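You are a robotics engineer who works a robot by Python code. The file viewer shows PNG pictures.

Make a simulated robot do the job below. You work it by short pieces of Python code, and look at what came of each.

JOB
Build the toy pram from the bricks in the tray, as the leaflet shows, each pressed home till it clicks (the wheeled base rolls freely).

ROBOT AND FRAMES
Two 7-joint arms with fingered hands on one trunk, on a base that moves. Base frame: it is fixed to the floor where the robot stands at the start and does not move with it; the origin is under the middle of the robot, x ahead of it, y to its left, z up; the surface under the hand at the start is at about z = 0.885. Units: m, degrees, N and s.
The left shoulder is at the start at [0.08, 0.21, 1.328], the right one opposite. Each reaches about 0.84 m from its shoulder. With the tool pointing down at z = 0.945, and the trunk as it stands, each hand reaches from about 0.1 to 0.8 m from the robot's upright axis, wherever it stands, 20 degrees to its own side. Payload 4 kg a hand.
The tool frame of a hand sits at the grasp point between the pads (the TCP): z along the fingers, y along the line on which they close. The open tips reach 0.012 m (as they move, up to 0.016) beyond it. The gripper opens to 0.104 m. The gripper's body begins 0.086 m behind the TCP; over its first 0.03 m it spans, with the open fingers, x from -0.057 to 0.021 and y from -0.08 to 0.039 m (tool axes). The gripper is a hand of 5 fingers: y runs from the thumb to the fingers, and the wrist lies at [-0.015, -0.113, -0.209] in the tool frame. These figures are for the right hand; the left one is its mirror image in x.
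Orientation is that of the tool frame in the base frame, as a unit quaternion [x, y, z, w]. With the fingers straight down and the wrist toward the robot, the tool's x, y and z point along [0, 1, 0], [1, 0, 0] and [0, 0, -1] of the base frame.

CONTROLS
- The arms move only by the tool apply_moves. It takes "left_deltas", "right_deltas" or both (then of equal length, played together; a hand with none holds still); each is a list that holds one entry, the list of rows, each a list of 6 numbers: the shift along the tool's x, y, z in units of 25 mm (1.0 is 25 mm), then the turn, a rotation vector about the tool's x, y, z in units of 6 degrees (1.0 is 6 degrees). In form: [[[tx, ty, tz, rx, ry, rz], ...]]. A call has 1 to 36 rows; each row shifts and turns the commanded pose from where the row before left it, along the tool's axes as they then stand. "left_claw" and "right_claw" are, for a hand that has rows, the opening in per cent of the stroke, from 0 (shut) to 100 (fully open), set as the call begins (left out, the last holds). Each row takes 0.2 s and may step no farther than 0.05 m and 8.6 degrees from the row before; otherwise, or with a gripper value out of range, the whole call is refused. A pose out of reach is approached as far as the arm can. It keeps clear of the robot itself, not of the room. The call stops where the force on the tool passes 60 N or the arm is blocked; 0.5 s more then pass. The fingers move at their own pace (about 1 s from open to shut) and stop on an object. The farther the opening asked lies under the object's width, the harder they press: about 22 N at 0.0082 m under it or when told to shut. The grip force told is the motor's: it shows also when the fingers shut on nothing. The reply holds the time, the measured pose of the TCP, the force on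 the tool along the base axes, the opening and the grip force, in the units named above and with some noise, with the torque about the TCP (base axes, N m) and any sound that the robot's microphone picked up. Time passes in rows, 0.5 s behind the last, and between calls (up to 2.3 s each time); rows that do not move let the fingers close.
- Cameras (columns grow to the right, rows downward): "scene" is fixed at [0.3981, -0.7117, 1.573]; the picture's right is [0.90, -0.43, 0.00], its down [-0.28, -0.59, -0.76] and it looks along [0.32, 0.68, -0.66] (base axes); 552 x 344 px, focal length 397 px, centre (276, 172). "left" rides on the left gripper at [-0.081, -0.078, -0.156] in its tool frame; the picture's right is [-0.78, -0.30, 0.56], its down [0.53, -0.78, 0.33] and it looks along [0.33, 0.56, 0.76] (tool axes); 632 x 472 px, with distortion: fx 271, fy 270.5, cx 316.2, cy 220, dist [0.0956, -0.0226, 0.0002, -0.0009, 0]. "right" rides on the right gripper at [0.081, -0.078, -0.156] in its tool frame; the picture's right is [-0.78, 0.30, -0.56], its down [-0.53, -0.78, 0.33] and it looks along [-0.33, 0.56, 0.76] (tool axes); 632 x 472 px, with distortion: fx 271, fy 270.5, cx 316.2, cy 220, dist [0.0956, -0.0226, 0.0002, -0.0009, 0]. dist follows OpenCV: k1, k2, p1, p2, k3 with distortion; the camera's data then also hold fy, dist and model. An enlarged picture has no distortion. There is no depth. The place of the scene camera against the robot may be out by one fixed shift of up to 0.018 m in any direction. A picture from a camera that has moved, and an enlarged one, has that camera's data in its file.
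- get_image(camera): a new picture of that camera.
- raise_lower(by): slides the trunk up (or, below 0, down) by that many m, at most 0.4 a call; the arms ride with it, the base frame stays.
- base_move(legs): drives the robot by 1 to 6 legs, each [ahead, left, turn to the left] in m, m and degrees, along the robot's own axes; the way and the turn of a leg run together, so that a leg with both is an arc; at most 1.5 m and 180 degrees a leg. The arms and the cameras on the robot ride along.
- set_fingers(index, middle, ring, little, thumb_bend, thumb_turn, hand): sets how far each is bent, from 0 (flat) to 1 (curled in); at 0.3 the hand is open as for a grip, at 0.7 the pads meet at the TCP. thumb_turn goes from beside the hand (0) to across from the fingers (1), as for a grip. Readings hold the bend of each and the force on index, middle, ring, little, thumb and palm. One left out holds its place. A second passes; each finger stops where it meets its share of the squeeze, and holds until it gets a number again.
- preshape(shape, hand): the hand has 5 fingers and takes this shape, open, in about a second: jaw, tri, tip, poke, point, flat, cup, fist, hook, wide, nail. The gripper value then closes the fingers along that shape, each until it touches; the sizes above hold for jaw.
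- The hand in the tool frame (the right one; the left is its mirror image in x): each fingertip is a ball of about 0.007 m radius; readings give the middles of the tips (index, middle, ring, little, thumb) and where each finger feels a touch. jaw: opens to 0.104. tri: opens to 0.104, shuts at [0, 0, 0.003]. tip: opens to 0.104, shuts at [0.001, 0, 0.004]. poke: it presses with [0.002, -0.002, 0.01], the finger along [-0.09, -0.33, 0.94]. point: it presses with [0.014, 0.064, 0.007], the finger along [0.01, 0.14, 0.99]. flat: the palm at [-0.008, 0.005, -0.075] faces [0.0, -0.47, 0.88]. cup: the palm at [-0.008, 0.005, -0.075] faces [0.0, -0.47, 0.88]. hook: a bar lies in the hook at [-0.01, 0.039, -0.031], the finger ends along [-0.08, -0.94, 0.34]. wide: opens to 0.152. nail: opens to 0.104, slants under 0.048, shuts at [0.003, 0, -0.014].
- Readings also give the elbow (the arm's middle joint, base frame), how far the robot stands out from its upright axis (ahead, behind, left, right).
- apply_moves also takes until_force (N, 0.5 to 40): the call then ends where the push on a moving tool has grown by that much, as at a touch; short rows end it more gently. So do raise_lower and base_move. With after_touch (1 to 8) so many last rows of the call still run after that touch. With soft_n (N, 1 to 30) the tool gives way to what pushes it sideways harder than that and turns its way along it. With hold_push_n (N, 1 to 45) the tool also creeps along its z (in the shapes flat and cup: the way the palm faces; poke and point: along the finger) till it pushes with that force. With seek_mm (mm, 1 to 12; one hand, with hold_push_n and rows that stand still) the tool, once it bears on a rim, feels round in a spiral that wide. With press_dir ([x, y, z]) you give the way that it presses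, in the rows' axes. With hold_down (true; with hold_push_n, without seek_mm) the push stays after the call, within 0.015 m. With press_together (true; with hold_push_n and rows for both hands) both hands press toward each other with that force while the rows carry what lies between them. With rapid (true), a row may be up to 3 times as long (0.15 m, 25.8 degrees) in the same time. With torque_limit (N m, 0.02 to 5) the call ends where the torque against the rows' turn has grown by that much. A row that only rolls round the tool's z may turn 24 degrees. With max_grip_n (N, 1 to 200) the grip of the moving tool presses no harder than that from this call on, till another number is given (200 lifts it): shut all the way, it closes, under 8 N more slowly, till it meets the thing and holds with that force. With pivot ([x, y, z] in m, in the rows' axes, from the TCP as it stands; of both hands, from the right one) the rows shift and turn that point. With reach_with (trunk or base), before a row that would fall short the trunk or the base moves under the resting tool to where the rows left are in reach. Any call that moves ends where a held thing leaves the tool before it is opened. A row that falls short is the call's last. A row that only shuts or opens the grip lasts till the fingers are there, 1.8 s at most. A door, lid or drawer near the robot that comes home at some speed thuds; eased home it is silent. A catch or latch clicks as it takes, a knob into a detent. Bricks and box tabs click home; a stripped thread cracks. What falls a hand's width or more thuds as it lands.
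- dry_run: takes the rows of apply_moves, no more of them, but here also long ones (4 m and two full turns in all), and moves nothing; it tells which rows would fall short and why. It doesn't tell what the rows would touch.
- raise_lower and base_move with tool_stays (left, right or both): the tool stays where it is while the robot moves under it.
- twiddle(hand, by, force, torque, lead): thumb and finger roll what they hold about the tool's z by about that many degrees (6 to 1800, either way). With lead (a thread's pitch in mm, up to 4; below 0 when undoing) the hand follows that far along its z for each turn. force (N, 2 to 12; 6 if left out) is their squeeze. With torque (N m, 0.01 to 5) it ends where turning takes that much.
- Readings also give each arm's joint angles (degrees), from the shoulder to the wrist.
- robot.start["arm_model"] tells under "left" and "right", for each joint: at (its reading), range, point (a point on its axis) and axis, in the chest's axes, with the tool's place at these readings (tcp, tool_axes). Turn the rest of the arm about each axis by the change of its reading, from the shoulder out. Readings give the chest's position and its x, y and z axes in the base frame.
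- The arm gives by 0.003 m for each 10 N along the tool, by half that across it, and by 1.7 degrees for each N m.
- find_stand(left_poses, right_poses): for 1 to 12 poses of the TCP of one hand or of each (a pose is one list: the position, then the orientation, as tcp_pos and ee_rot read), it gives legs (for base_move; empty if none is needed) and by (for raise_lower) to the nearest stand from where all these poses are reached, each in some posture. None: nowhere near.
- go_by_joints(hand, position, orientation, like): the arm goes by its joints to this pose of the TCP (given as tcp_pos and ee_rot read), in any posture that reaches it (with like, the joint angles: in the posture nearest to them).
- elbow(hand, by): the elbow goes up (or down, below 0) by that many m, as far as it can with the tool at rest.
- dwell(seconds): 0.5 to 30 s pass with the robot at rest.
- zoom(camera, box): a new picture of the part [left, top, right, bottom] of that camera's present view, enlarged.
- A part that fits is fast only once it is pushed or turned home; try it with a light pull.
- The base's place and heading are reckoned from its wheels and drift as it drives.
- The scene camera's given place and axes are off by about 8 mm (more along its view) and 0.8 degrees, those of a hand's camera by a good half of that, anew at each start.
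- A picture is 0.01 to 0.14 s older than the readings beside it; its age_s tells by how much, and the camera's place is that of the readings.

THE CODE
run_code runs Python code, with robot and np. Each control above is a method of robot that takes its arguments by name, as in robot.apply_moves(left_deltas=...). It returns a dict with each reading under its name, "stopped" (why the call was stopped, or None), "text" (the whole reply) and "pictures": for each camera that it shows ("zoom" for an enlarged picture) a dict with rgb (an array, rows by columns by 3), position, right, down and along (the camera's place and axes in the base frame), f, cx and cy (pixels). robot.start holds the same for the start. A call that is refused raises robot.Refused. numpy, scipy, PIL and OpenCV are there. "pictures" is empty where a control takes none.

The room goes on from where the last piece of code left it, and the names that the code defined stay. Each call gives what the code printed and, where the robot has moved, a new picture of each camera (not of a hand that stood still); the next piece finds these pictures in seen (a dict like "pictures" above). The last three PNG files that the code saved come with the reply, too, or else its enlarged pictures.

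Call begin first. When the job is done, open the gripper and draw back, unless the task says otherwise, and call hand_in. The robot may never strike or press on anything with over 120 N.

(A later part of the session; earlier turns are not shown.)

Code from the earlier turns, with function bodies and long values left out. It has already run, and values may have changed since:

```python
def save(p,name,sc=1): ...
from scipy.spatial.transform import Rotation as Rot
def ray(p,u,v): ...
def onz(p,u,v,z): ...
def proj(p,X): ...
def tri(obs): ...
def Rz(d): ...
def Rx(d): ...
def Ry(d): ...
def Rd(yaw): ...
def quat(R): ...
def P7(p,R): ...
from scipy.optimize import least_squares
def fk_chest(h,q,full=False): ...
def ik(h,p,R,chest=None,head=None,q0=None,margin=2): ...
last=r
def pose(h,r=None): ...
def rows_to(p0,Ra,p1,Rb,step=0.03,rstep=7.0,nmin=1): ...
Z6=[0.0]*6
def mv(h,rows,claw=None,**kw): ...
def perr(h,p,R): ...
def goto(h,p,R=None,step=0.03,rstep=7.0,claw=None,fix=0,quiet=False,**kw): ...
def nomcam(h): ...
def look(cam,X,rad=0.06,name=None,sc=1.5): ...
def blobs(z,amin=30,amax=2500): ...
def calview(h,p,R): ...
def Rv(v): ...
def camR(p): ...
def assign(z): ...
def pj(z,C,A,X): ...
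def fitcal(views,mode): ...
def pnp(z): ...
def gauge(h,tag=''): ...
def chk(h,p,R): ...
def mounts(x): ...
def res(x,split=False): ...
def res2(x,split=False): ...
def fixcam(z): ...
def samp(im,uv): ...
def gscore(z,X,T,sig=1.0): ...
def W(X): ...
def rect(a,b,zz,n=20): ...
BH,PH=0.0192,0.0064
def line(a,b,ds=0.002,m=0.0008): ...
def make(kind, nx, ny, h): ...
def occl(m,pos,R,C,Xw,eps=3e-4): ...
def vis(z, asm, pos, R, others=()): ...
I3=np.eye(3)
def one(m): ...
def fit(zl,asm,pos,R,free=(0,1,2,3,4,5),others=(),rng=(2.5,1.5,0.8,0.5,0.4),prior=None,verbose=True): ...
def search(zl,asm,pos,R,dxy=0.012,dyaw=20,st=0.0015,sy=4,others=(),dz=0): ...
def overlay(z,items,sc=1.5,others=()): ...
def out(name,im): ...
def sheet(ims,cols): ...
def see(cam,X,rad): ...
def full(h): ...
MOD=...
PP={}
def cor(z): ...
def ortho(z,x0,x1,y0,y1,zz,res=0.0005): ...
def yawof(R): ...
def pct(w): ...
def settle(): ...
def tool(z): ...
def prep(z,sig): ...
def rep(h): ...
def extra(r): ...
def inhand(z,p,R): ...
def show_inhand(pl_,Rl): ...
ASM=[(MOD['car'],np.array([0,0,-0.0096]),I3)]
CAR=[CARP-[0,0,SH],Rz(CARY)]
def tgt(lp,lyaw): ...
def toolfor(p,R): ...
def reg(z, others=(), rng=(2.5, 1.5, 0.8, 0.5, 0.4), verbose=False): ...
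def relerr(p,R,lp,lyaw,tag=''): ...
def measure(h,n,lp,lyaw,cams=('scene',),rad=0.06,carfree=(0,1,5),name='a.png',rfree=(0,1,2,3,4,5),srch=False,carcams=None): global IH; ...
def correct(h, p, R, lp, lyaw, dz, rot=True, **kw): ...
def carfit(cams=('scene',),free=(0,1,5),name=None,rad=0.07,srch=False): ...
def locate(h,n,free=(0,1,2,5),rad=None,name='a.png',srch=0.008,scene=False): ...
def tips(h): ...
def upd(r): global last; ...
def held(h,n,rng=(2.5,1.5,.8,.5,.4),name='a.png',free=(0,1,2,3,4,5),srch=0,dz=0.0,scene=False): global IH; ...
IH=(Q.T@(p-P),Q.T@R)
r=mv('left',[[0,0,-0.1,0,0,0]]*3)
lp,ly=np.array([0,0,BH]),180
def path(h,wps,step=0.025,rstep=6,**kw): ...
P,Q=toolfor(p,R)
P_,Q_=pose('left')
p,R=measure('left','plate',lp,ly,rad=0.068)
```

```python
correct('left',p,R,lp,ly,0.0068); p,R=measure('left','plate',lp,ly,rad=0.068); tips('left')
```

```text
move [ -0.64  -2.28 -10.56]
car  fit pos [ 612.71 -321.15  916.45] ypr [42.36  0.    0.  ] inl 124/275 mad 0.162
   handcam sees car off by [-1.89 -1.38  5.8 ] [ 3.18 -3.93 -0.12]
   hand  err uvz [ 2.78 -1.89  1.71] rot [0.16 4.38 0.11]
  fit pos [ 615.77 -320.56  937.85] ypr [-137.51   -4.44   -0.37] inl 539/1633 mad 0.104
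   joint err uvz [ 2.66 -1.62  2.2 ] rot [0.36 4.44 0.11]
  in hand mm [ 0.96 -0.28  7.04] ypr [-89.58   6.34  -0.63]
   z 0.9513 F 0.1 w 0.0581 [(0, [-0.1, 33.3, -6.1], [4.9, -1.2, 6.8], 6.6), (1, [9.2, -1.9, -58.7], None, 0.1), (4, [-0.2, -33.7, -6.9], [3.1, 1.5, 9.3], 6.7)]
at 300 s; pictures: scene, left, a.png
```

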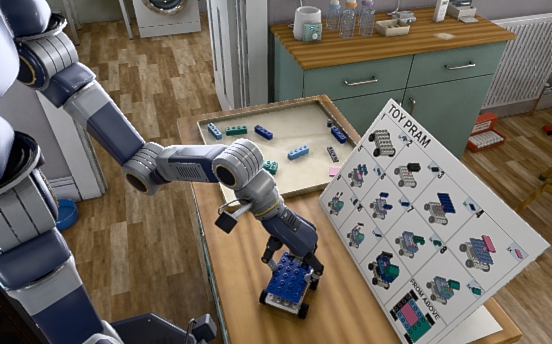

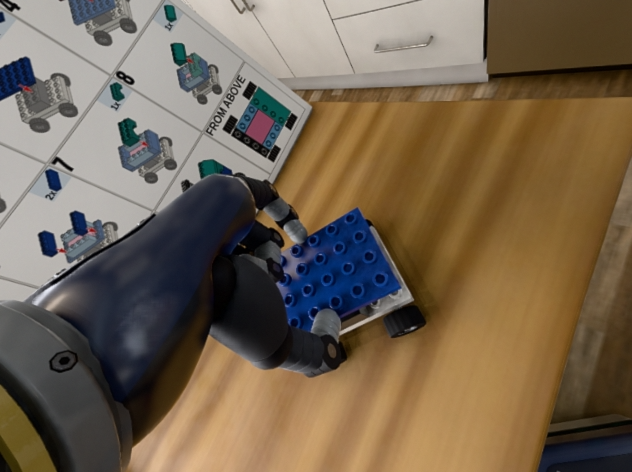

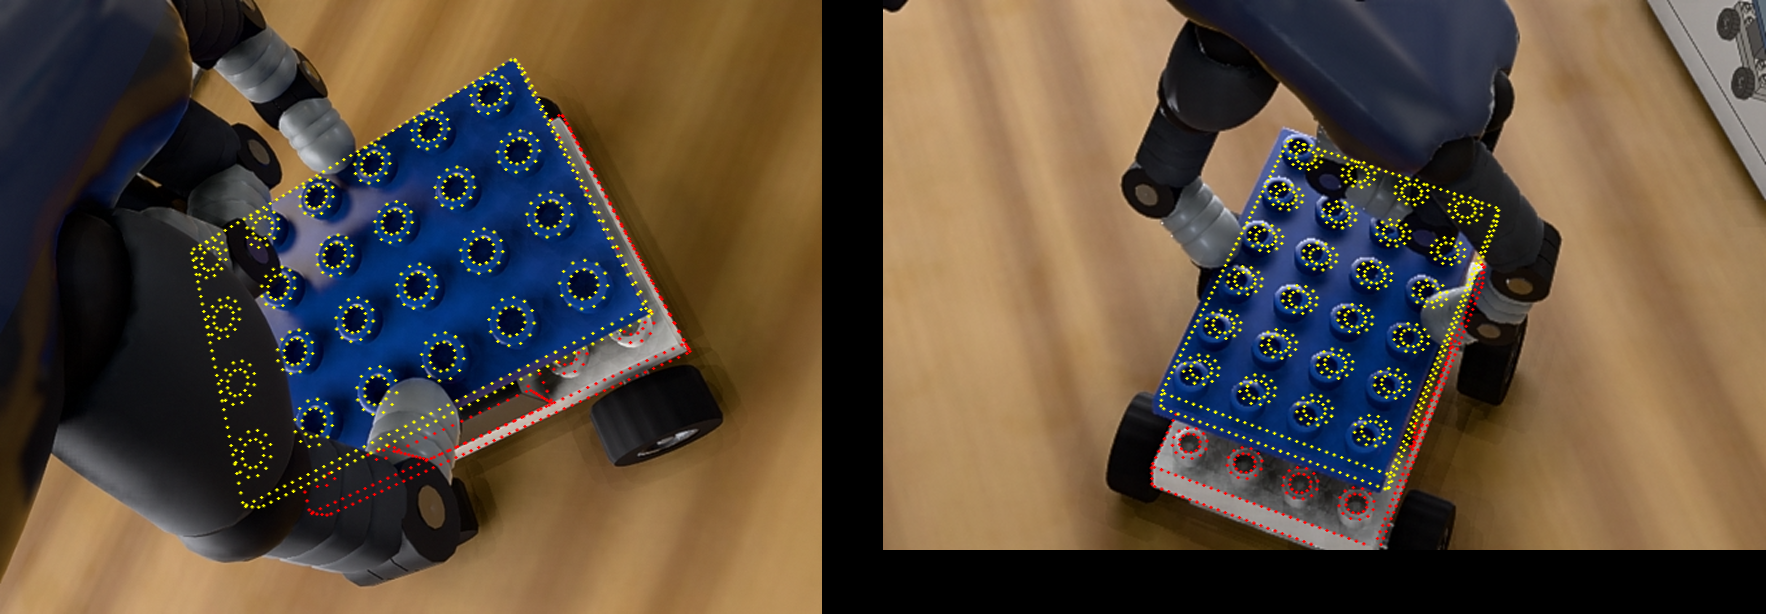

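```python
def fit(zl,asm,pos,R,free=(0,1,2,3,4,5),others=(),rng=(2.5,1.5,0.8,0.5,0.4),prior=None,verbose=True):
    pos=np.array(pos,float); R=R.copy(); free=list(free); pos0=pos.copy(); Rr0=R.copy()
    for rg in rng:
        D=[]
        for z in zl:
            X,T=vis(z,asm,pos,R,others)
            if len(X)<5: continue
            Xw=X@R.T+pos; uv=pj(z,z['C'],z['A'],Xw); t=pj(z,z['C'],z['A'],Xw+T@R.T*1e-4)-uv; t/=np.linalg.norm(t,axis=1)[:,None]+1e-12; n=t[:,::-1]*[1,-1]
            ppm=z['f']/((pos-z['C'])@z['A'][:,2])/1000; k=max(rg*ppm,1.5); ss=np.linspace(-k,k,41)
            gx,gy=prep(z,1.0); pts=uv[:,None]+ss[None,:,None]*n[:,None]
            GX,GY=samp(gx,pts),samp(gy,pts)
            g=np.linalg.norm(GX*n[:,None,:1]+GY*n[:,None,1:],axis=2); gt=np.linalg.norm(GX*t[:,None,:1]+GY*t[:,None,1:],axis=2)
            pk=np.zeros_like(g,bool); pk[:,1:-1]=(g[:,1:-1]>=g[:,:-2])&(g[:,1:-1]>=g[:,2:])
            scv=np.where(pk&(gt<0.6*g),np.sqrt(g)*np.exp(-0.5*(ss/k*1.3)**2),0); j=scv.argmax(1); ar=np.arange(len(j)); gb=g[ar,j]; ok=(scv[ar,j]>0)&(gb>2.5)
            w=np.sqrt(np.minimum(gb,15)/15)
            D.append((z,X[ok],(uv+ss[j][:,None]*n)[ok],n[ok],w[ok],ppm,len(X)))
        fs=max(rg/4,0.1)
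        def rs_(x,raw=False):
            f=np.zeros(6); f[free]=x; Rn=Rv(f[3:]/50)@R; pn=pos+f[:3]/1000
            o=np.concatenate([((pj(z,z['C'],z['A'],X@Rn.T+pn)-m)*n).sum(1)*w/ppm for z,X,m,n,w,ppm,_ in D])
            if raw: return o
            o=np.sign(o)*fs*np.sqrt(np.log1p((o/fs)**2))
            pr=[] if prior is None else [np.r_[(pn-pos0)*1000,np.degrees(Rot.from_matrix(Rn@Rr0.T).as_rotvec())]*0.3/np.array(prior)]
            return np.concatenate([o,np.array(x)*0.02]+pr)
        s=least_squares(rs_,np.zeros(len(free)),diff_step=None,max_nfev=40); fun=rs_(s.x,True)
        f=np.zeros(6); f[free]=s.x; R=Rv(f[3:]/50)@R; pos=pos+f[:3]/1000
    inl=(np.abs(fun)<0.2).sum(); tot=sum(d[-1] for d in D)
    if verbose: print('  fit pos',(pos*1000).round(2),'ypr',Rot.from_matrix(R).as_euler('ZYX',degrees=True).round(2),'inl %d/%d'%(inl,tot),'mad %.3f'%np.median(np.abs(fun)))
    return pos,R
def reg(z,others=(),rng=(1.8,1.2,.8,.5,.4),verbose=False):
    p,R=fit([z],ASM,*CAR,others=others,rng=rng,verbose=verbose,prior=[.5,.5,.5,.1,.1,.1]); D=CAR[1]@R.T
    z=dict(z); z['C']=CAR[0]+D@(z['C']-p); z['A']=D@z['A']; return z,p,R
p,R=measure('left','plate',lp,ly,rad=0.068); tips('left')
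```

```text
car  fit pos [ 612.71 -321.15  916.45] ypr [42.43  0.    0.  ] inl 127/275 mad 0.150
   handcam sees car off by [-0.21 -1.1   0.04] [ 0.02  0.03 -0.06]
   hand  err uvz [-0.48 -0.87  7.68] rot [-0.22 -0.69 -0.02]
  fit pos [ 612.71 -322.04  943.79] ypr [-137.64    0.44    0.18] inl 865/1638 mad 0.106
   joint err uvz [-0.6  -0.65  8.14] rot [-0.18 -0.44 -0.07]
  in hand mm [ 1.03 -0.2   7.07] ypr [-89.63   6.17  -0.43]
   z 0.9513 F -0.6 w 0.0581 [(0, [-0.1, 33.3, -6.1], [4.9, -0.8, 7.1], 6.9), (1, [9.2, -1.9, -58.7], None, 0.0), (4, [-0.2, -33.7, -6.9], [2.5, 2.0, 8.8], 6.7)]
at 300 s; pictures: scene, a.png
```

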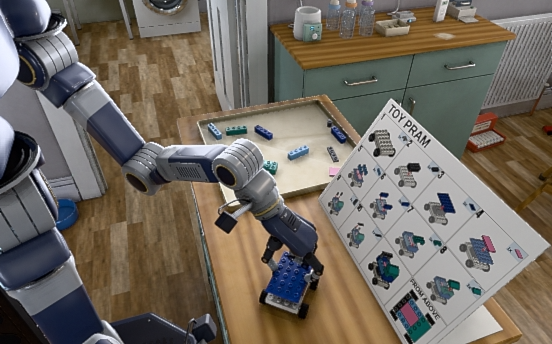

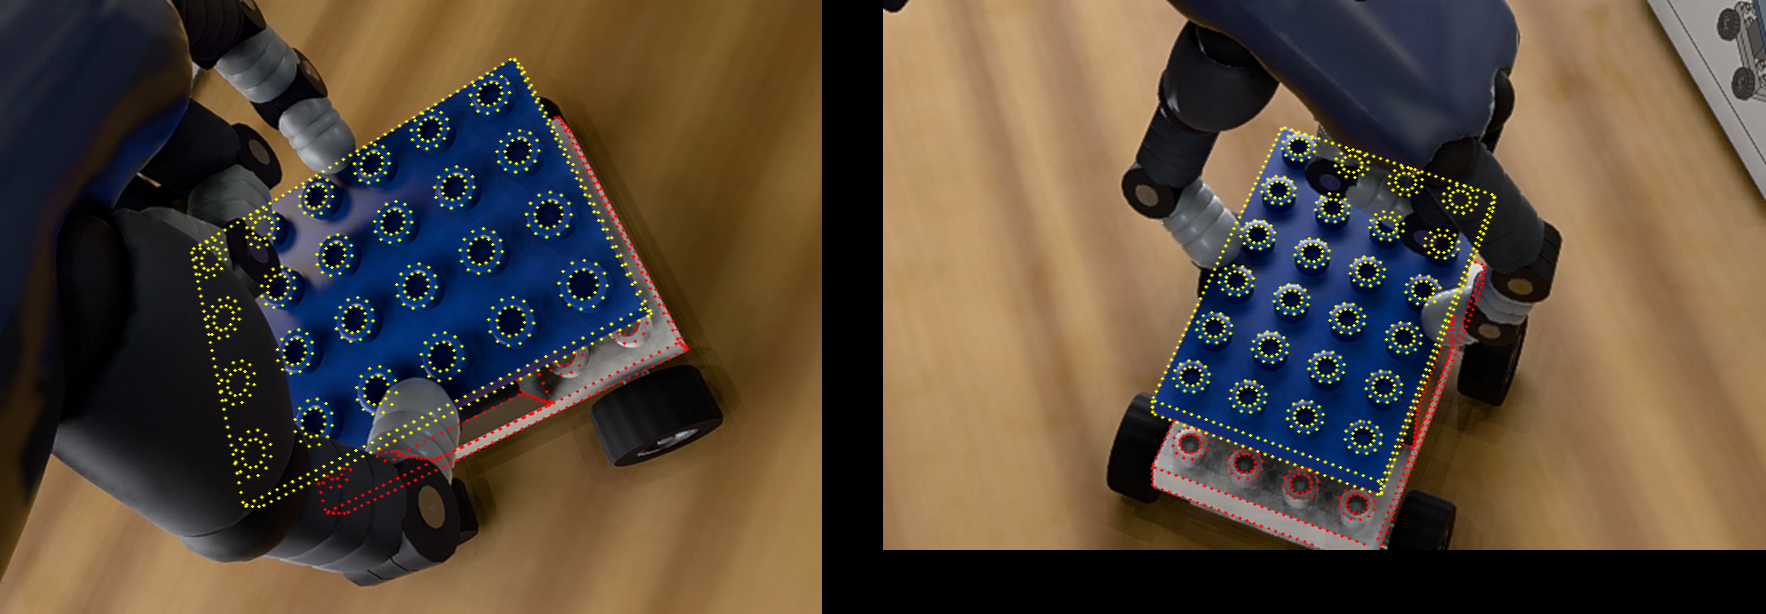

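```python
def lower(h,p,R,lp,ly,F=2.5,n=10,gain=0.8,rg=0.6):
    pt,Rt=tgt(lp,ly); d=(pt-p)*gain; d[2]=-0.001; Q=R@IH[1].T
    rv=Rot.from_matrix(Rt@R.T).as_rotvec()*rg
    rows=[[float(x) for x in np.r_[Q.T@d/0.025,np.degrees(Q.T@rv)/6]]]+[[float(x) for x in np.r_[Q.T@[0,0,-0.001]/0.025,0,0,0]]]*n
    r=mv(h,rows,until_force=F); return r
def press(h,F,n=6,**kw):
    Q=pose(h)[1]; r=mv(h,[Z6]*n,hold_push_n=F,press_dir=[float(x) for x in Q.T@[0,0,-1.]],**kw); extra(r); rep(h); return 'click' in r['text']
lower('left',p,R,lp,ly); press('left',3); p,R=measure('left','plate',lp,ly,rad=0.068); tips('left')
```

```text
STOPPED stopped in row 7 (left hand): the force on the tool changed by as much as was asked; the commanded pose now lies on the row's line, as far along as the tool got
left tcp [0.6135, -0.3234, 0.9473] F [-0.3, 0.6, 2.9] mF [-0.23, 0.22, 2.74] M [0.01, 0.01, 0.02] w 0.0581 grip 9.9 ff [7.1, 0.1, 0.0, 0.0, 8.0, 0.1] tips [[-0.1, 33.3, -6.1], [9.2, -1.9, -58.7], [-0.2, -33.7, -6.9]]
car  fit pos [ 612.48 -321.4   916.45] ypr [41.66  0.    0.  ] inl 124/272 mad 0.145
   handcam sees car off by [-1.19  0.25 -0.32] [ 0.   -0.   -0.03]
   hand  err uvz [ 1.21 -2.11  3.74] rot [-0.36  0.01 -0.17]
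  fit pos [ 614.66 -322.14  939.56] ypr [-138.49   -0.      0.3 ] inl 523/1638 mad 0.117
   joint err uvz [ 1.13 -2.    3.91] rot [-0.3   0.01 -0.15]
  in hand mm [ 1.63 -0.44  7.4 ] ypr [-90.48   5.8    0.04]
   z 0.9473 F 2.4 w 0.0581 [(0, [-0.1, 33.3, -6.1], [4.7, -2.2, 6.7], 7.2), (1, [9.2, -1.9, -58.7], None, 0.0), (4, [-0.2, -33.7, -6.9], [4.1, 1.6, 8.7], 8.0)]
at 304 s; pictures: scene, left, a.png
```

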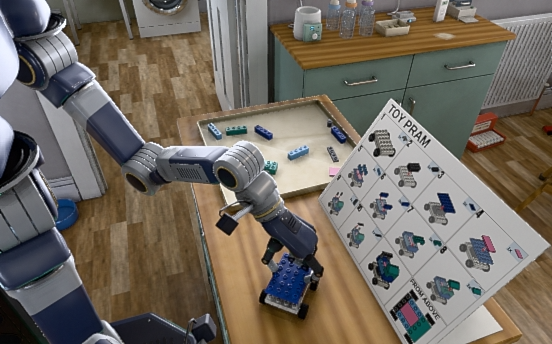

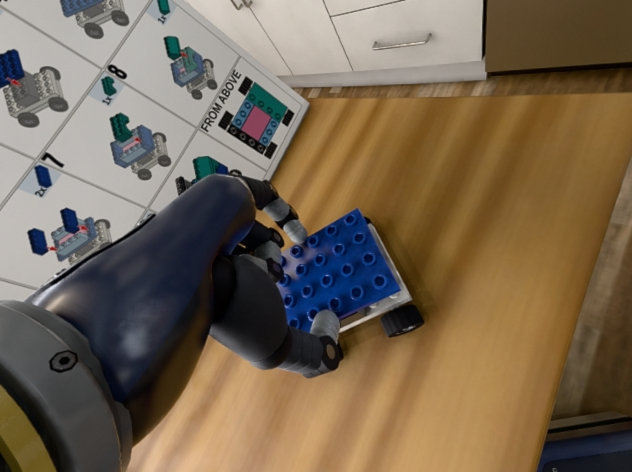

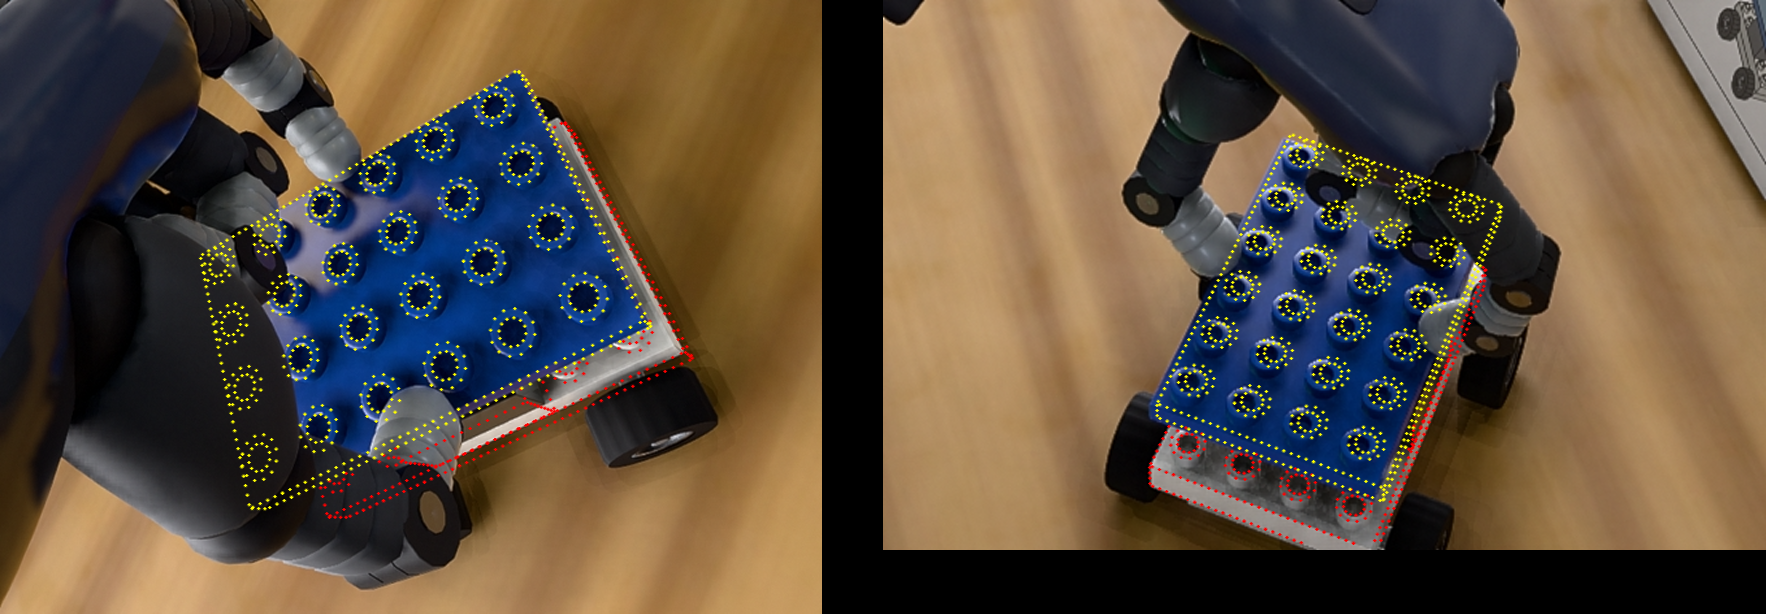

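```python
def measure(h,n,lp,lyaw,cams=('scene',),rad=0.06,carfree=(0,1,5),name='a.png',rfree=(0,1,2,3,4,5),srch=False,anchor=True):
    global IH,MZ
    settle(); m=MOD[n]; ctr=CAR[0]+CAR[1]@(np.array(lp)*[.5,.5,.8]+[0,0,.008])
    zh=see(h,ctr,rad); zo=[see(c,ctr,rad+0.005) for c in cams]
    P,Q=tool(zh); p,R=P+Q@IH[0],Q@IH[1]
    oc=lambda:[(mm,CAR[0]+CAR[1]@pp,CAR[1]@QQ) for mm,pp,QQ in ASM]
    p,R=fit([zh],one(m),p,R,free=rfree,verbose=False,prior=[2,2,2,2,2,2]); oth=[(m,p,R)]
    zc=zo[:1] if (zo and cams[0]=='scene') else [zh]
    if srch: CAR[0],CAR[1]=search(zc,ASM,*CAR,dxy=0.012,dyaw=6,sy=2,others=oth)
    print('car',end=''); CAR[0],CAR[1]=fit(zc,ASM,*CAR,free=carfree,others=oth)
    zh1=dict(zh)
    if anchor and zo and cams[0]=='scene':
        ps_,Rs_=fit(zo[:1],one(m),p,R,free=(0,1,2),others=oc(),prior=[.6,.6,.6,1,1,1],verbose=False); relerr(ps_,Rs_,lp,lyaw,'scene')
        zh1['C']=zh['C']+ps_-p; oth=[(m,ps_,R)]
    zh2,pc,Rc_=reg(zh1,oth,rng=(1.2,.8,.5,.4)); print('   handcam shift',((zh2['C']-zh['C'])*1000).round(2),np.degrees(Rot.from_matrix(Rc_@CAR[1].T).as_rotvec()).round(2))
    zo2=[z if z['cam']=='scene' else reg(z,oth)[0] for z in zo]
    P2,Q2=tool(zh2); p,R=P2+Q2@Q.T@(p-P),Q2@Q.T@R
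    relerr(p,R,lp,lyaw,'hand '); p1,R1=p,R
    if zo: p1,R1=fit([zh2]+zo2,one(m),p1,R1,free=rfree,others=oc(),rng=(1.5,1,.6,.5),prior=[2,2,2,1,1,1])
    e,a=relerr(p1,R1,lp,lyaw,'joint'); IH=inhand(zh2,p1,R1); show_inhand(*IH); MZ=[zh2]+zo2
    out(name,sheet([overlay(z,[(ASM,*CAR),(one(m),p1,R1)],1.3 if z['cam']!='scene' else 1.6) for z in [zh2]+zo2],2))
    return p1,R1
p,R=measure('left','plate',lp,ly,rad=0.068)
```

```text
car  fit pos [ 612.47 -321.44  916.45] ypr [41.83  0.    0.  ] inl 116/275 mad 0.143
   scene err uvz [ 0.41 -0.    2.99] rot [-0.27  0.06 -0.36]
   handcam shift [-0.97  0.53 -0.65] [ 0.01  0.02 -0.04]
   hand  err uvz [ 0.17 -0.02  2.9 ] rot [-0.29  0.05 -0.32]
  fit pos [ 612.58 -321.32  938.72] ypr [-138.53   -0.27    0.28] inl 847/1630 mad 0.115
   joint err uvz [0.16 0.03 3.07] rot [-0.28  0.27 -0.36]
  in hand mm [ 1.64 -0.44  7.32] ypr [-90.52   5.52  -0.01]
at 305 s; pictures: scene, a.png
```

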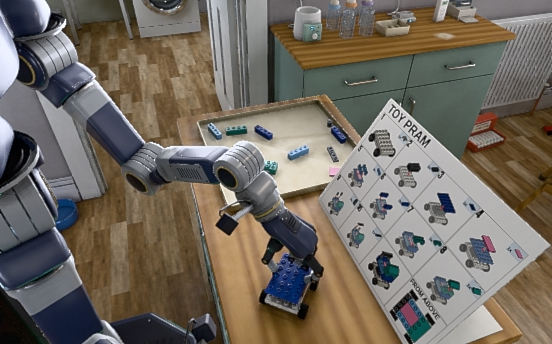

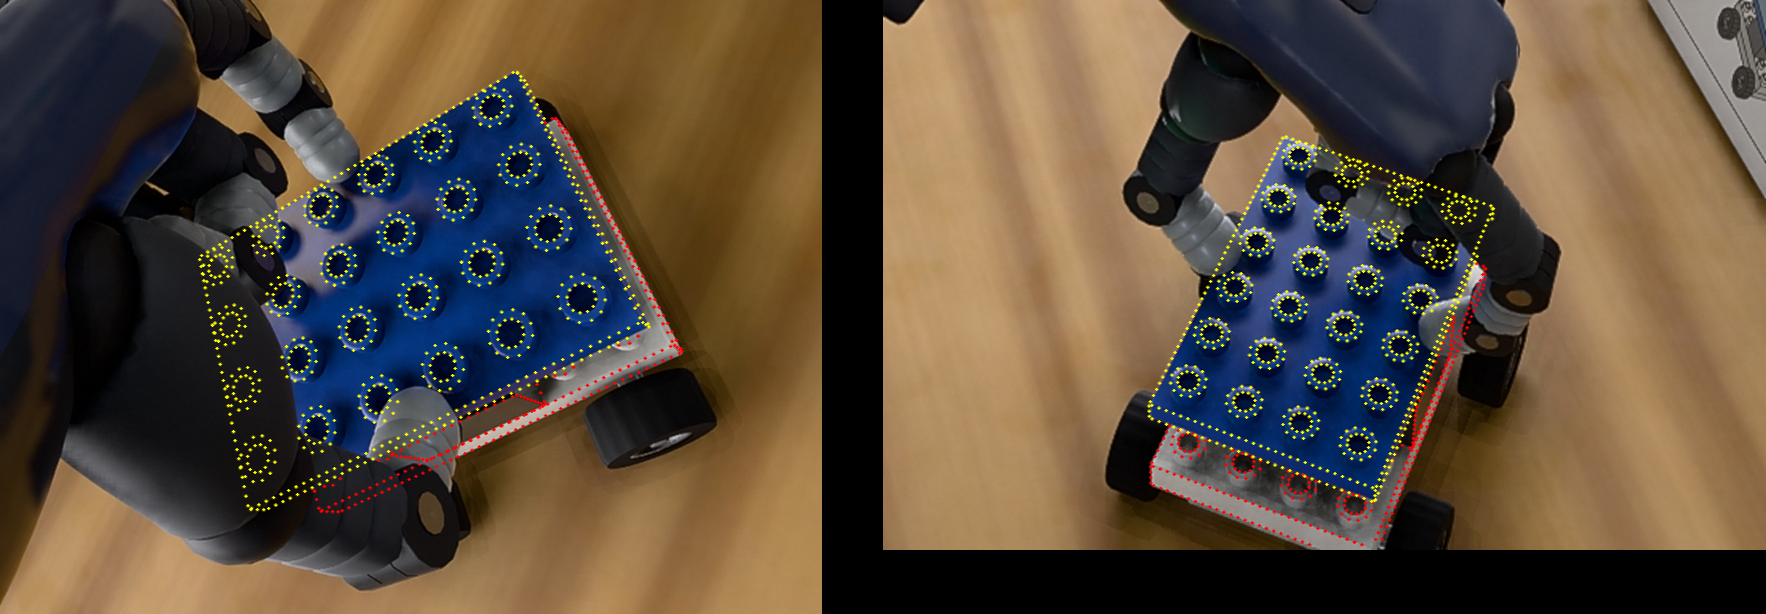

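```python
for F in [8,13,18,24]:
    c=press('left',F,max_grip_n=15); tips('left')
    if c or last['left_width']>0.062: break
p,R=measure('left','plate',lp,ly,rad=0.068)
```

```text
left tcp [0.6133, -0.3233, 0.9468] F [-1.2, 2.1, 7.4] mF [-0.83, 0.95, 6.09] M [0.03, 0.04, 0.01] w 0.0578 grip 14.5 ff [11.6, 0.0, 0.0, 0.1, 13.3, 0.0] tips [[-2.0, 32.9, -5.6], [9.2, -1.9, -58.7], [-0.2, -33.7, -6.9]]
   z 0.9468 F 7.4 w 0.0578 [(0, [-2.0, 32.9, -5.6], [5.5, -2.0, 6.5], 11.6), (1, [9.2, -1.9, -58.7], None, 0.0), (4, [-0.2, -33.7, -6.9], [2.9, 2.0, 9.4], 13.3)]
left tcp [0.6118, -0.3241, 0.945] F [-1.6, 1.3, 11.5] mF [-1.3, 1.53, 11.28] M [0.04, 0.04, 0.01] w 0.0574 grip 15.5 ff [13.2, 0.0, 0.1, 0.0, 15.0, 0.0] tips [[-1.4, 32.8, -6.9], [9.2, -1.9, -58.7], [-0.3, -34.9, -8.0]]
   z 0.945 F 11.5 w 0.0574 [(0, [-1.4, 32.8, -6.9], [4.0, -1.9, 7.2], 13.2), (1, [9.2, -1.9, -58.7], None, 0.0), (4, [-0.3, -34.9, -8.0], [2.9, 1.3, 9.2], 15.0)]
left tcp [0.6129, -0.3244, 0.9446] F [-1.4, 1.8, 16.3] mF [-1.77, 2.3, 16.08] M [0.07, 0.06, -0.02] w 0.0568 grip 15.3 ff [17.1, 0.0, 0.0, 0.1, 19.9, 0.1] tips [[-0.7, 31.4, -6.8], [9.2, -1.9, -58.7], [-0.3, -34.9, -8.0]]
   z 0.9446 F 16.3 w 0.0568 [(0, [-0.7, 31.4, -6.8], [2.7, -2.1, 6.8], 17.1), (1, [9.2, -1.9, -58.7], None, 0.0), (4, [-0.3, -34.9, -8.0], [2.3, 1.7, 7.9], 19.9)]
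left tcp [0.6117, -0.3235, 0.9412] F [-2.6, 1.7, 23.3] mF [-2.07, 2.52, 21.0] M [0.15, 0.1, 0.01] w 0.0568 grip 14.8 ff [17.2, 0.0, 0.0, 0.1, 22.3, 0.1] tips [[-0.6, 33.2, -7.1], [9.2, -1.9, -58.7], [0.0, -35.8, -9.2]]
   z 0.9412 F 23.3 w 0.0568 [(0, [-0.6, 33.2, -7.1], [3.2, -2.4, 5.4], 17.2), (1, [9.2, -1.9, -58.7], None, 0.0), (4, [0.0, -35.8, -9.2], [2.0, 2.5, 9.7], 22.3)]
car  fit pos [ 611.57 -322.36  916.45] ypr [41.67  0.    0.  ] inl 102/242 mad 0.165
   scene err uvz [ 0.56  0.05 -0.78] rot [-0.5  -0.2  -0.02]
   handcam shift [ 0.08  0.41 -0.15] [0.   0.02 0.01]
   hand  err uvz [ 0.3  -0.06 -0.72] rot [-0.51 -0.21 -0.04]
  fit pos [ 611.74 -322.19  935.13] ypr [-138.43   -0.02    0.52] inl 875/1617 mad 0.102
   joint err uvz [ 0.25  0.02 -0.52] rot [-0.52  0.02 -0.1 ]
  in hand mm [ 0.58 -1.11  5.47] ypr [-90.34   5.99  -0.76]
at 311 s; pictures: scene, left, a.png
```

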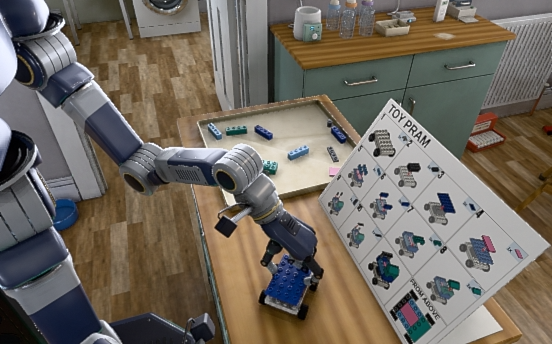

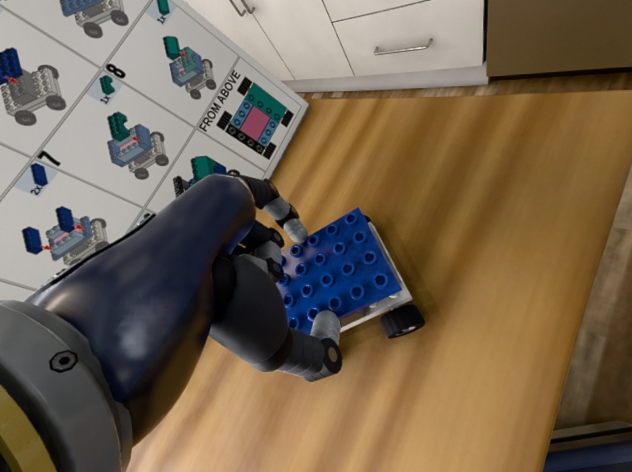

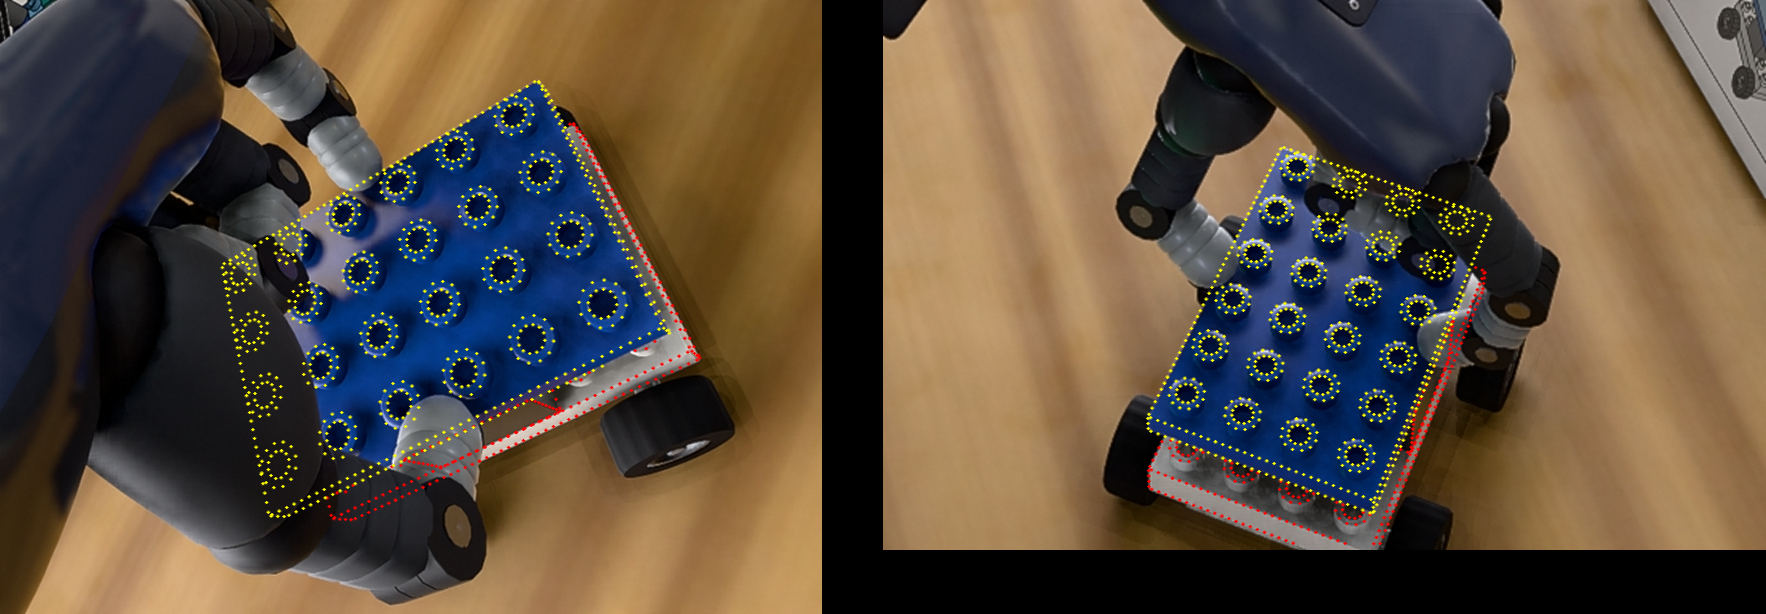

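```python
print([l for l in last['text'].split('\n') if 'heard' in l])
HEARD=[]
def upd(r):
    global last
    for l in r.get('text','').split('\n'):
        if 'heard' in l: HEARD.append((r.get('clock'),l)); print('  ** ',r.get('clock'),l)
    if 'left_tcp_pos' in r or 'right_tcp_pos' in r:
        last={**{k:v for k,v in last.items() if 'touch' not in k and 'mean' not in k},**{k:v for k,v in r.items() if k!='pictures'}}
    return r
if 'click' not in last['text']:
    c=press('left',28); tips('left'); p,R=measure('left','plate',lp,ly,rad=0.068)
```

```text
[]
  **  312.3 heard: click
>> heard: click
left tcp [0.613, -0.3247, 0.9398] F [-2.1, 2.4, 27.8] mF [-2.09, 2.5, 26.74] M [0.21, 0.15, -0.05] w 0.0559 grip 13.4 ff [17.6, 0.0, 0.1, 0.0, 24.7, 0.0] tips [[-0.5, 32.0, -7.8], [9.2, -1.9, -58.7], [-1.2, -36.4, -9.3]]
   z 0.9398 F 27.8 w 0.0559 [(0, [-0.5, 32.0, -7.8], [2.4, -2.0, 7.3], 17.6), (1, [9.2, -1.9, -58.7], None, 0.0), (4, [-1.2, -36.4, -9.3], [1.8, 3.8, 8.0], 24.7)]
car  fit pos [ 611.62 -322.4   916.45] ypr [41.63  0.    0.  ] inl 101/223 mad 0.159
   scene err uvz [ 0.46  0.08 -0.86] rot [-0.16 -0.15 -0.02]
   handcam shift [0.   1.18 0.45] [ 0.    0.01 -0.02]
   hand  err uvz [ 0.32 -0.02 -0.76] rot [-0.16 -0.16 -0.  ]
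  fit pos [ 611.82 -322.19  935.  ] ypr [-138.43    0.06    0.18] inl 909/1608 mad 0.097
   joint err uvz [ 0.28  0.03 -0.65] rot [-0.18 -0.06 -0.06]
  in hand mm [ 0.4  -1.39  4.95] ypr [-90.31   6.22  -1.18]
at 313 s; pictures: scene, a.png
```

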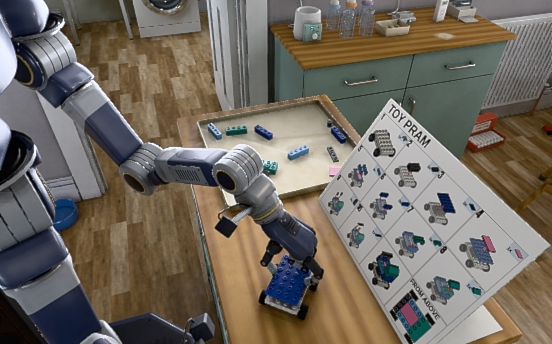

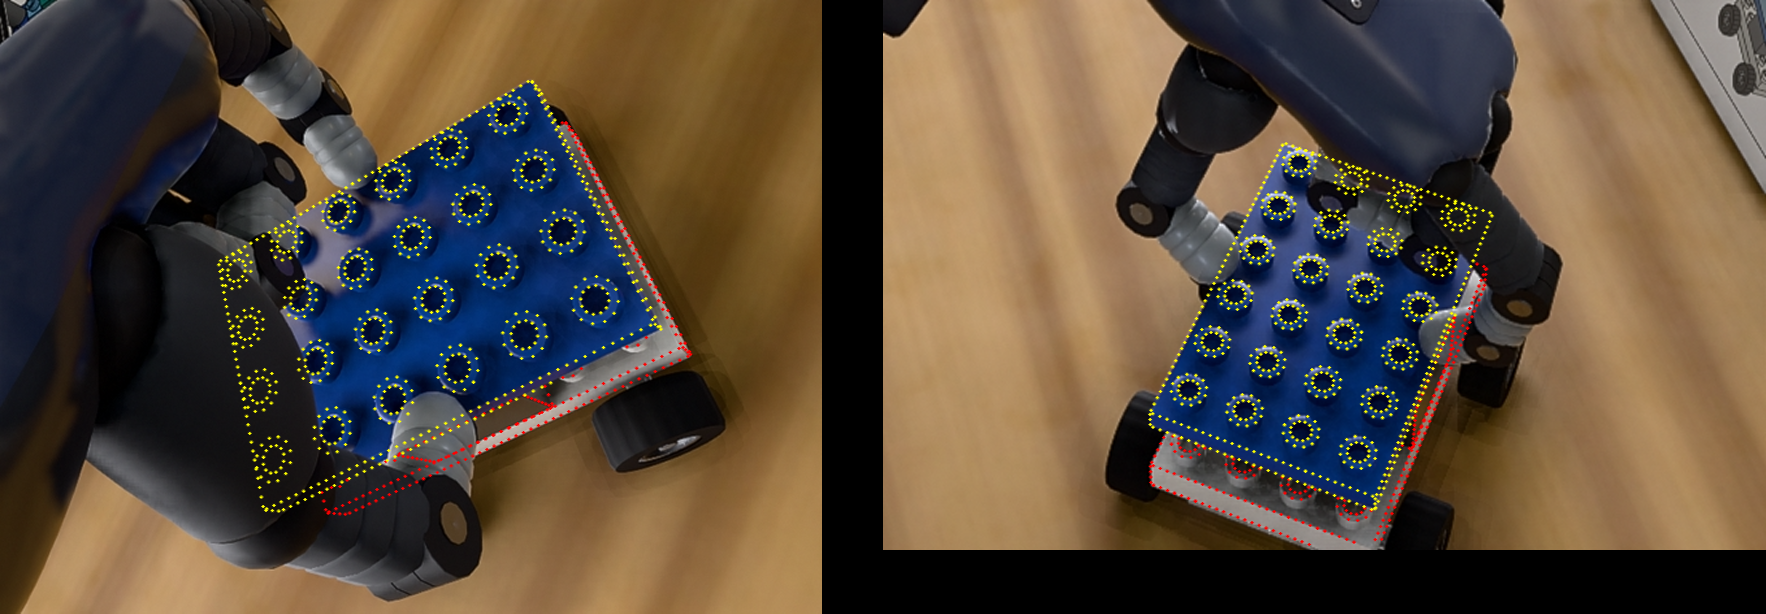

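```python
def unload(h,n=7):
    Q=pose(h)[1]; mv(h,[Z6]*n,hold_push_n=1.5,press_dir=[float(x) for x in Q.T@[0,0,-1.]]); rep(h)
def up(h,dz,step=0.012,**kw):
    P,Q=pose(h); return goto(h,P+[0,0,dz],Q,step=step,quiet=True,**kw)
unload('left'); mv('left',[[0,0,-0.06,0,0,0]]*3+[Z6],claw=pct(0.075)); rep('left'); up('left',0.02); rep('left')
goto('left',[0.64,-0.29,1.02],Rd(-48))
ASM.append((MOD['plate'],np.array([0,0,BH]),I3)); settle(); carfit(('scene','left'),name='a.png')
z=see('left',CAR[0]+[0,0,.02],0.07); zs=see('scene',CAR[0]+[0,0,.02],0.07)
fit([z],ASM,*CAR); fit([zs],ASM,*CAR,free=(0,1,2,5))
oc=[(mm,CAR[0]+CAR[1]@pp,CAR[1]@QQ) for mm,pp,QQ in ASM]
pa,Ra=fit([zs],ASM[:1],*CAR,free=(0,1,5),others=oc[1:]); pb,Rb=fit([zs],ASM[2:],*CAR,free=(0,1,5)); print(CAR[1].T@(pb-pa)*1000)
```

```text
left tcp [0.6133, -0.3225, 0.9411] F [1.3, -0.9, 1.8] mF [0.1, 0.21, 6.44] M [-0.03, 0.02, 0.01] w 0.056 grip 14.2 ff [13.1, 0.0, 0.1, 0.0, 12.6, 0.0] tips [[-1.3, 32.5, -8.5], [9.2, -1.9, -58.7], [0.8, -35.2, -9.1]]
left tcp [0.6128, -0.3216, 0.9444] F [0.3, -0.2, -0.3] mF None M [-0.04, 0.02, -0.01] w 0.0725 grip 0.0 ff [0.0, 0.1, 0.0, 0.1, 0.0, 0.1] tips [[-0.3, 44.2, 4.1], [9.0, -3.7, -48.0], [-1.1, -45.5, 3.6]]
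left tcp [0.6129, -0.3234, 0.9635] F [-0.2, -0.6, -0.7] mF None M [0.02, -0.01, 0.0] w 0.0743 grip 0.1 ff [0.1, 0.0, 0.0, 0.1, 0.1, 0.1] tips [[-0.3, 44.2, 4.1], [9.0, -3.7, -48.0], [-0.7, -45.6, 3.1]]
left err mm [-0.3  2.1  0.3] deg [-0.11 -0.04  0.09] F [-0.3, 0.7, 0.3] elb [0.4599, 0.0104, 1.0398] q [-34.0, 49.6, -14.8, 78.4, 6.8, -89.6, 9.6]
  fit pos [ 612.64 -321.36  916.45] ypr [41.94  0.    0.  ] inl 753/1083 mad 0.097
  fit pos [ 612.55 -321.57  915.22] ypr [41.88 -0.03  0.03] inl 666/949 mad 0.121
  fit pos [ 613.08 -320.62  915.15] ypr [41.94  0.    0.  ] inl 757/1079 mad 0.098
  fit pos [ 612.66 -321.25  916.45] ypr [41.97  0.    0.  ] inl 111/210 mad 0.145
  fit pos [ 612.65 -321.4   916.45] ypr [41.93  0.    0.  ] inl 617/819 mad 0.097
[-0.1076 -0.1015  0.    ]
at 318 s; pictures: scene, left, a.png
```

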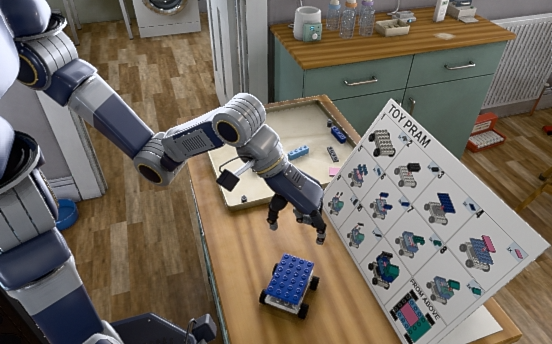

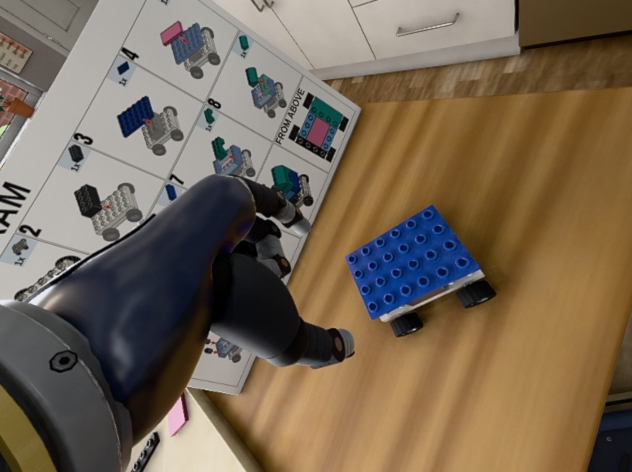

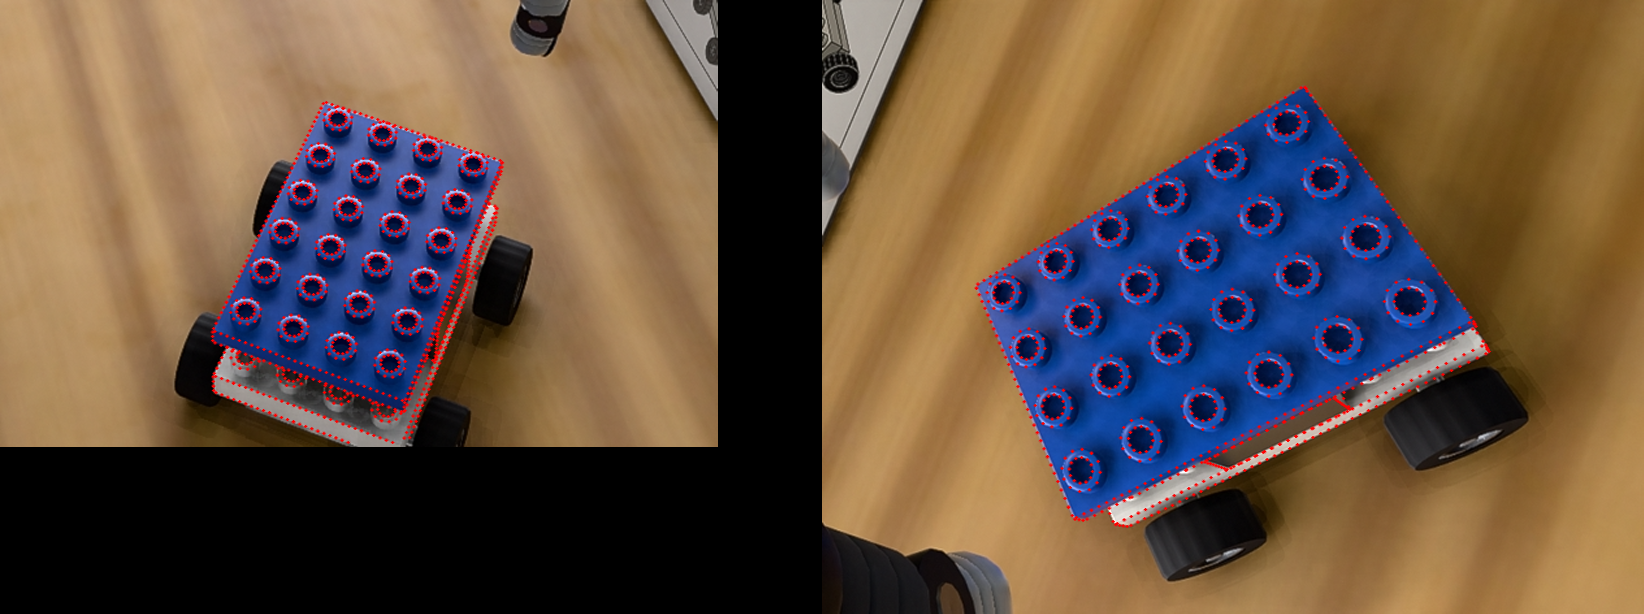

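```python
ch=np.array(last['chest position'])
for y in (42,-138):
    for d in (-0.08,0,0.05):
        q,e=ik('left',CAR[0]+[0,0,0.032],Rd(y),ch-[0,0,d],-7.9); print(y,d,round(e,1),q.round(0))
for y in (-31.6,-121.6):
    for d in (0,0.05):
        q,e=ik('left',PP['pink'][0]+[0,0,0.006],Rd(y),ch-[0,0,d],-7.9); print('pink',y,d,round(e,1),q.round(0))
path('left',[([0.70,-0.08,1.0],Rd(-32)),([0.80,-0.01,0.97],Rd(-32)),([0.885,-0.04,0.95],Rd(-32))],claw=pct(0.069))
p,R=locate('left','pink',name='a.png',srch=0.01)
```

```text
42 -0.08 3.7 [-59.  72. -31.   4.  -4. -89. 115.]
42 0 0.0 [ -60.   72.    1.   18.  -36. -102.  106.]
42 0.05 0.0 [ -61.   75.    5.   22.  -41. -107.  101.]
-138 -0.08 2.2 [ -37.   71.    3.    4.   35.  -80. -102.]
-138 0 0.0 [-34.  71. -16.  20.  52. -91. -90.]
-138 0.05 0.0 [-33.  74. -19.  24.  56. -96. -85.]
pink -31.6 0 0.0 [ -5.  56.  -6.  38.  15. -58. -18.]
pink -31.6 0.05 0.0 [ -8.  58.   2.  43.  10. -66. -18.]
pink -121.6 0 68.2 [  -3.   76.    4.    4.   31.  -80. -116.]
pink -121.6 0.05 62.6 [  -2.   80.   -1.    4.   35.  -84. -113.]
left err [ 2.2 -2.4  1.7] [-0.  -0.2 -0.5] elb [0.5214, 0.1059, 1.0575] q [-4.3, 53.7, -2.4, 53.4, 13.6, -71.6, -18.3] w 0.0695 0.0
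  fit pos [903.79 -59.41 886.22] ypr [-31.54   0.     0.  ] inl 139/147 mad 0.055
   moved by [ 0.7  1.4 -1.7]
  in hand mm [-6.08 24.93 63.47] ypr [ 0.76  0.22 -0.05]
at 323 s; pictures: scene, left, a.png
```

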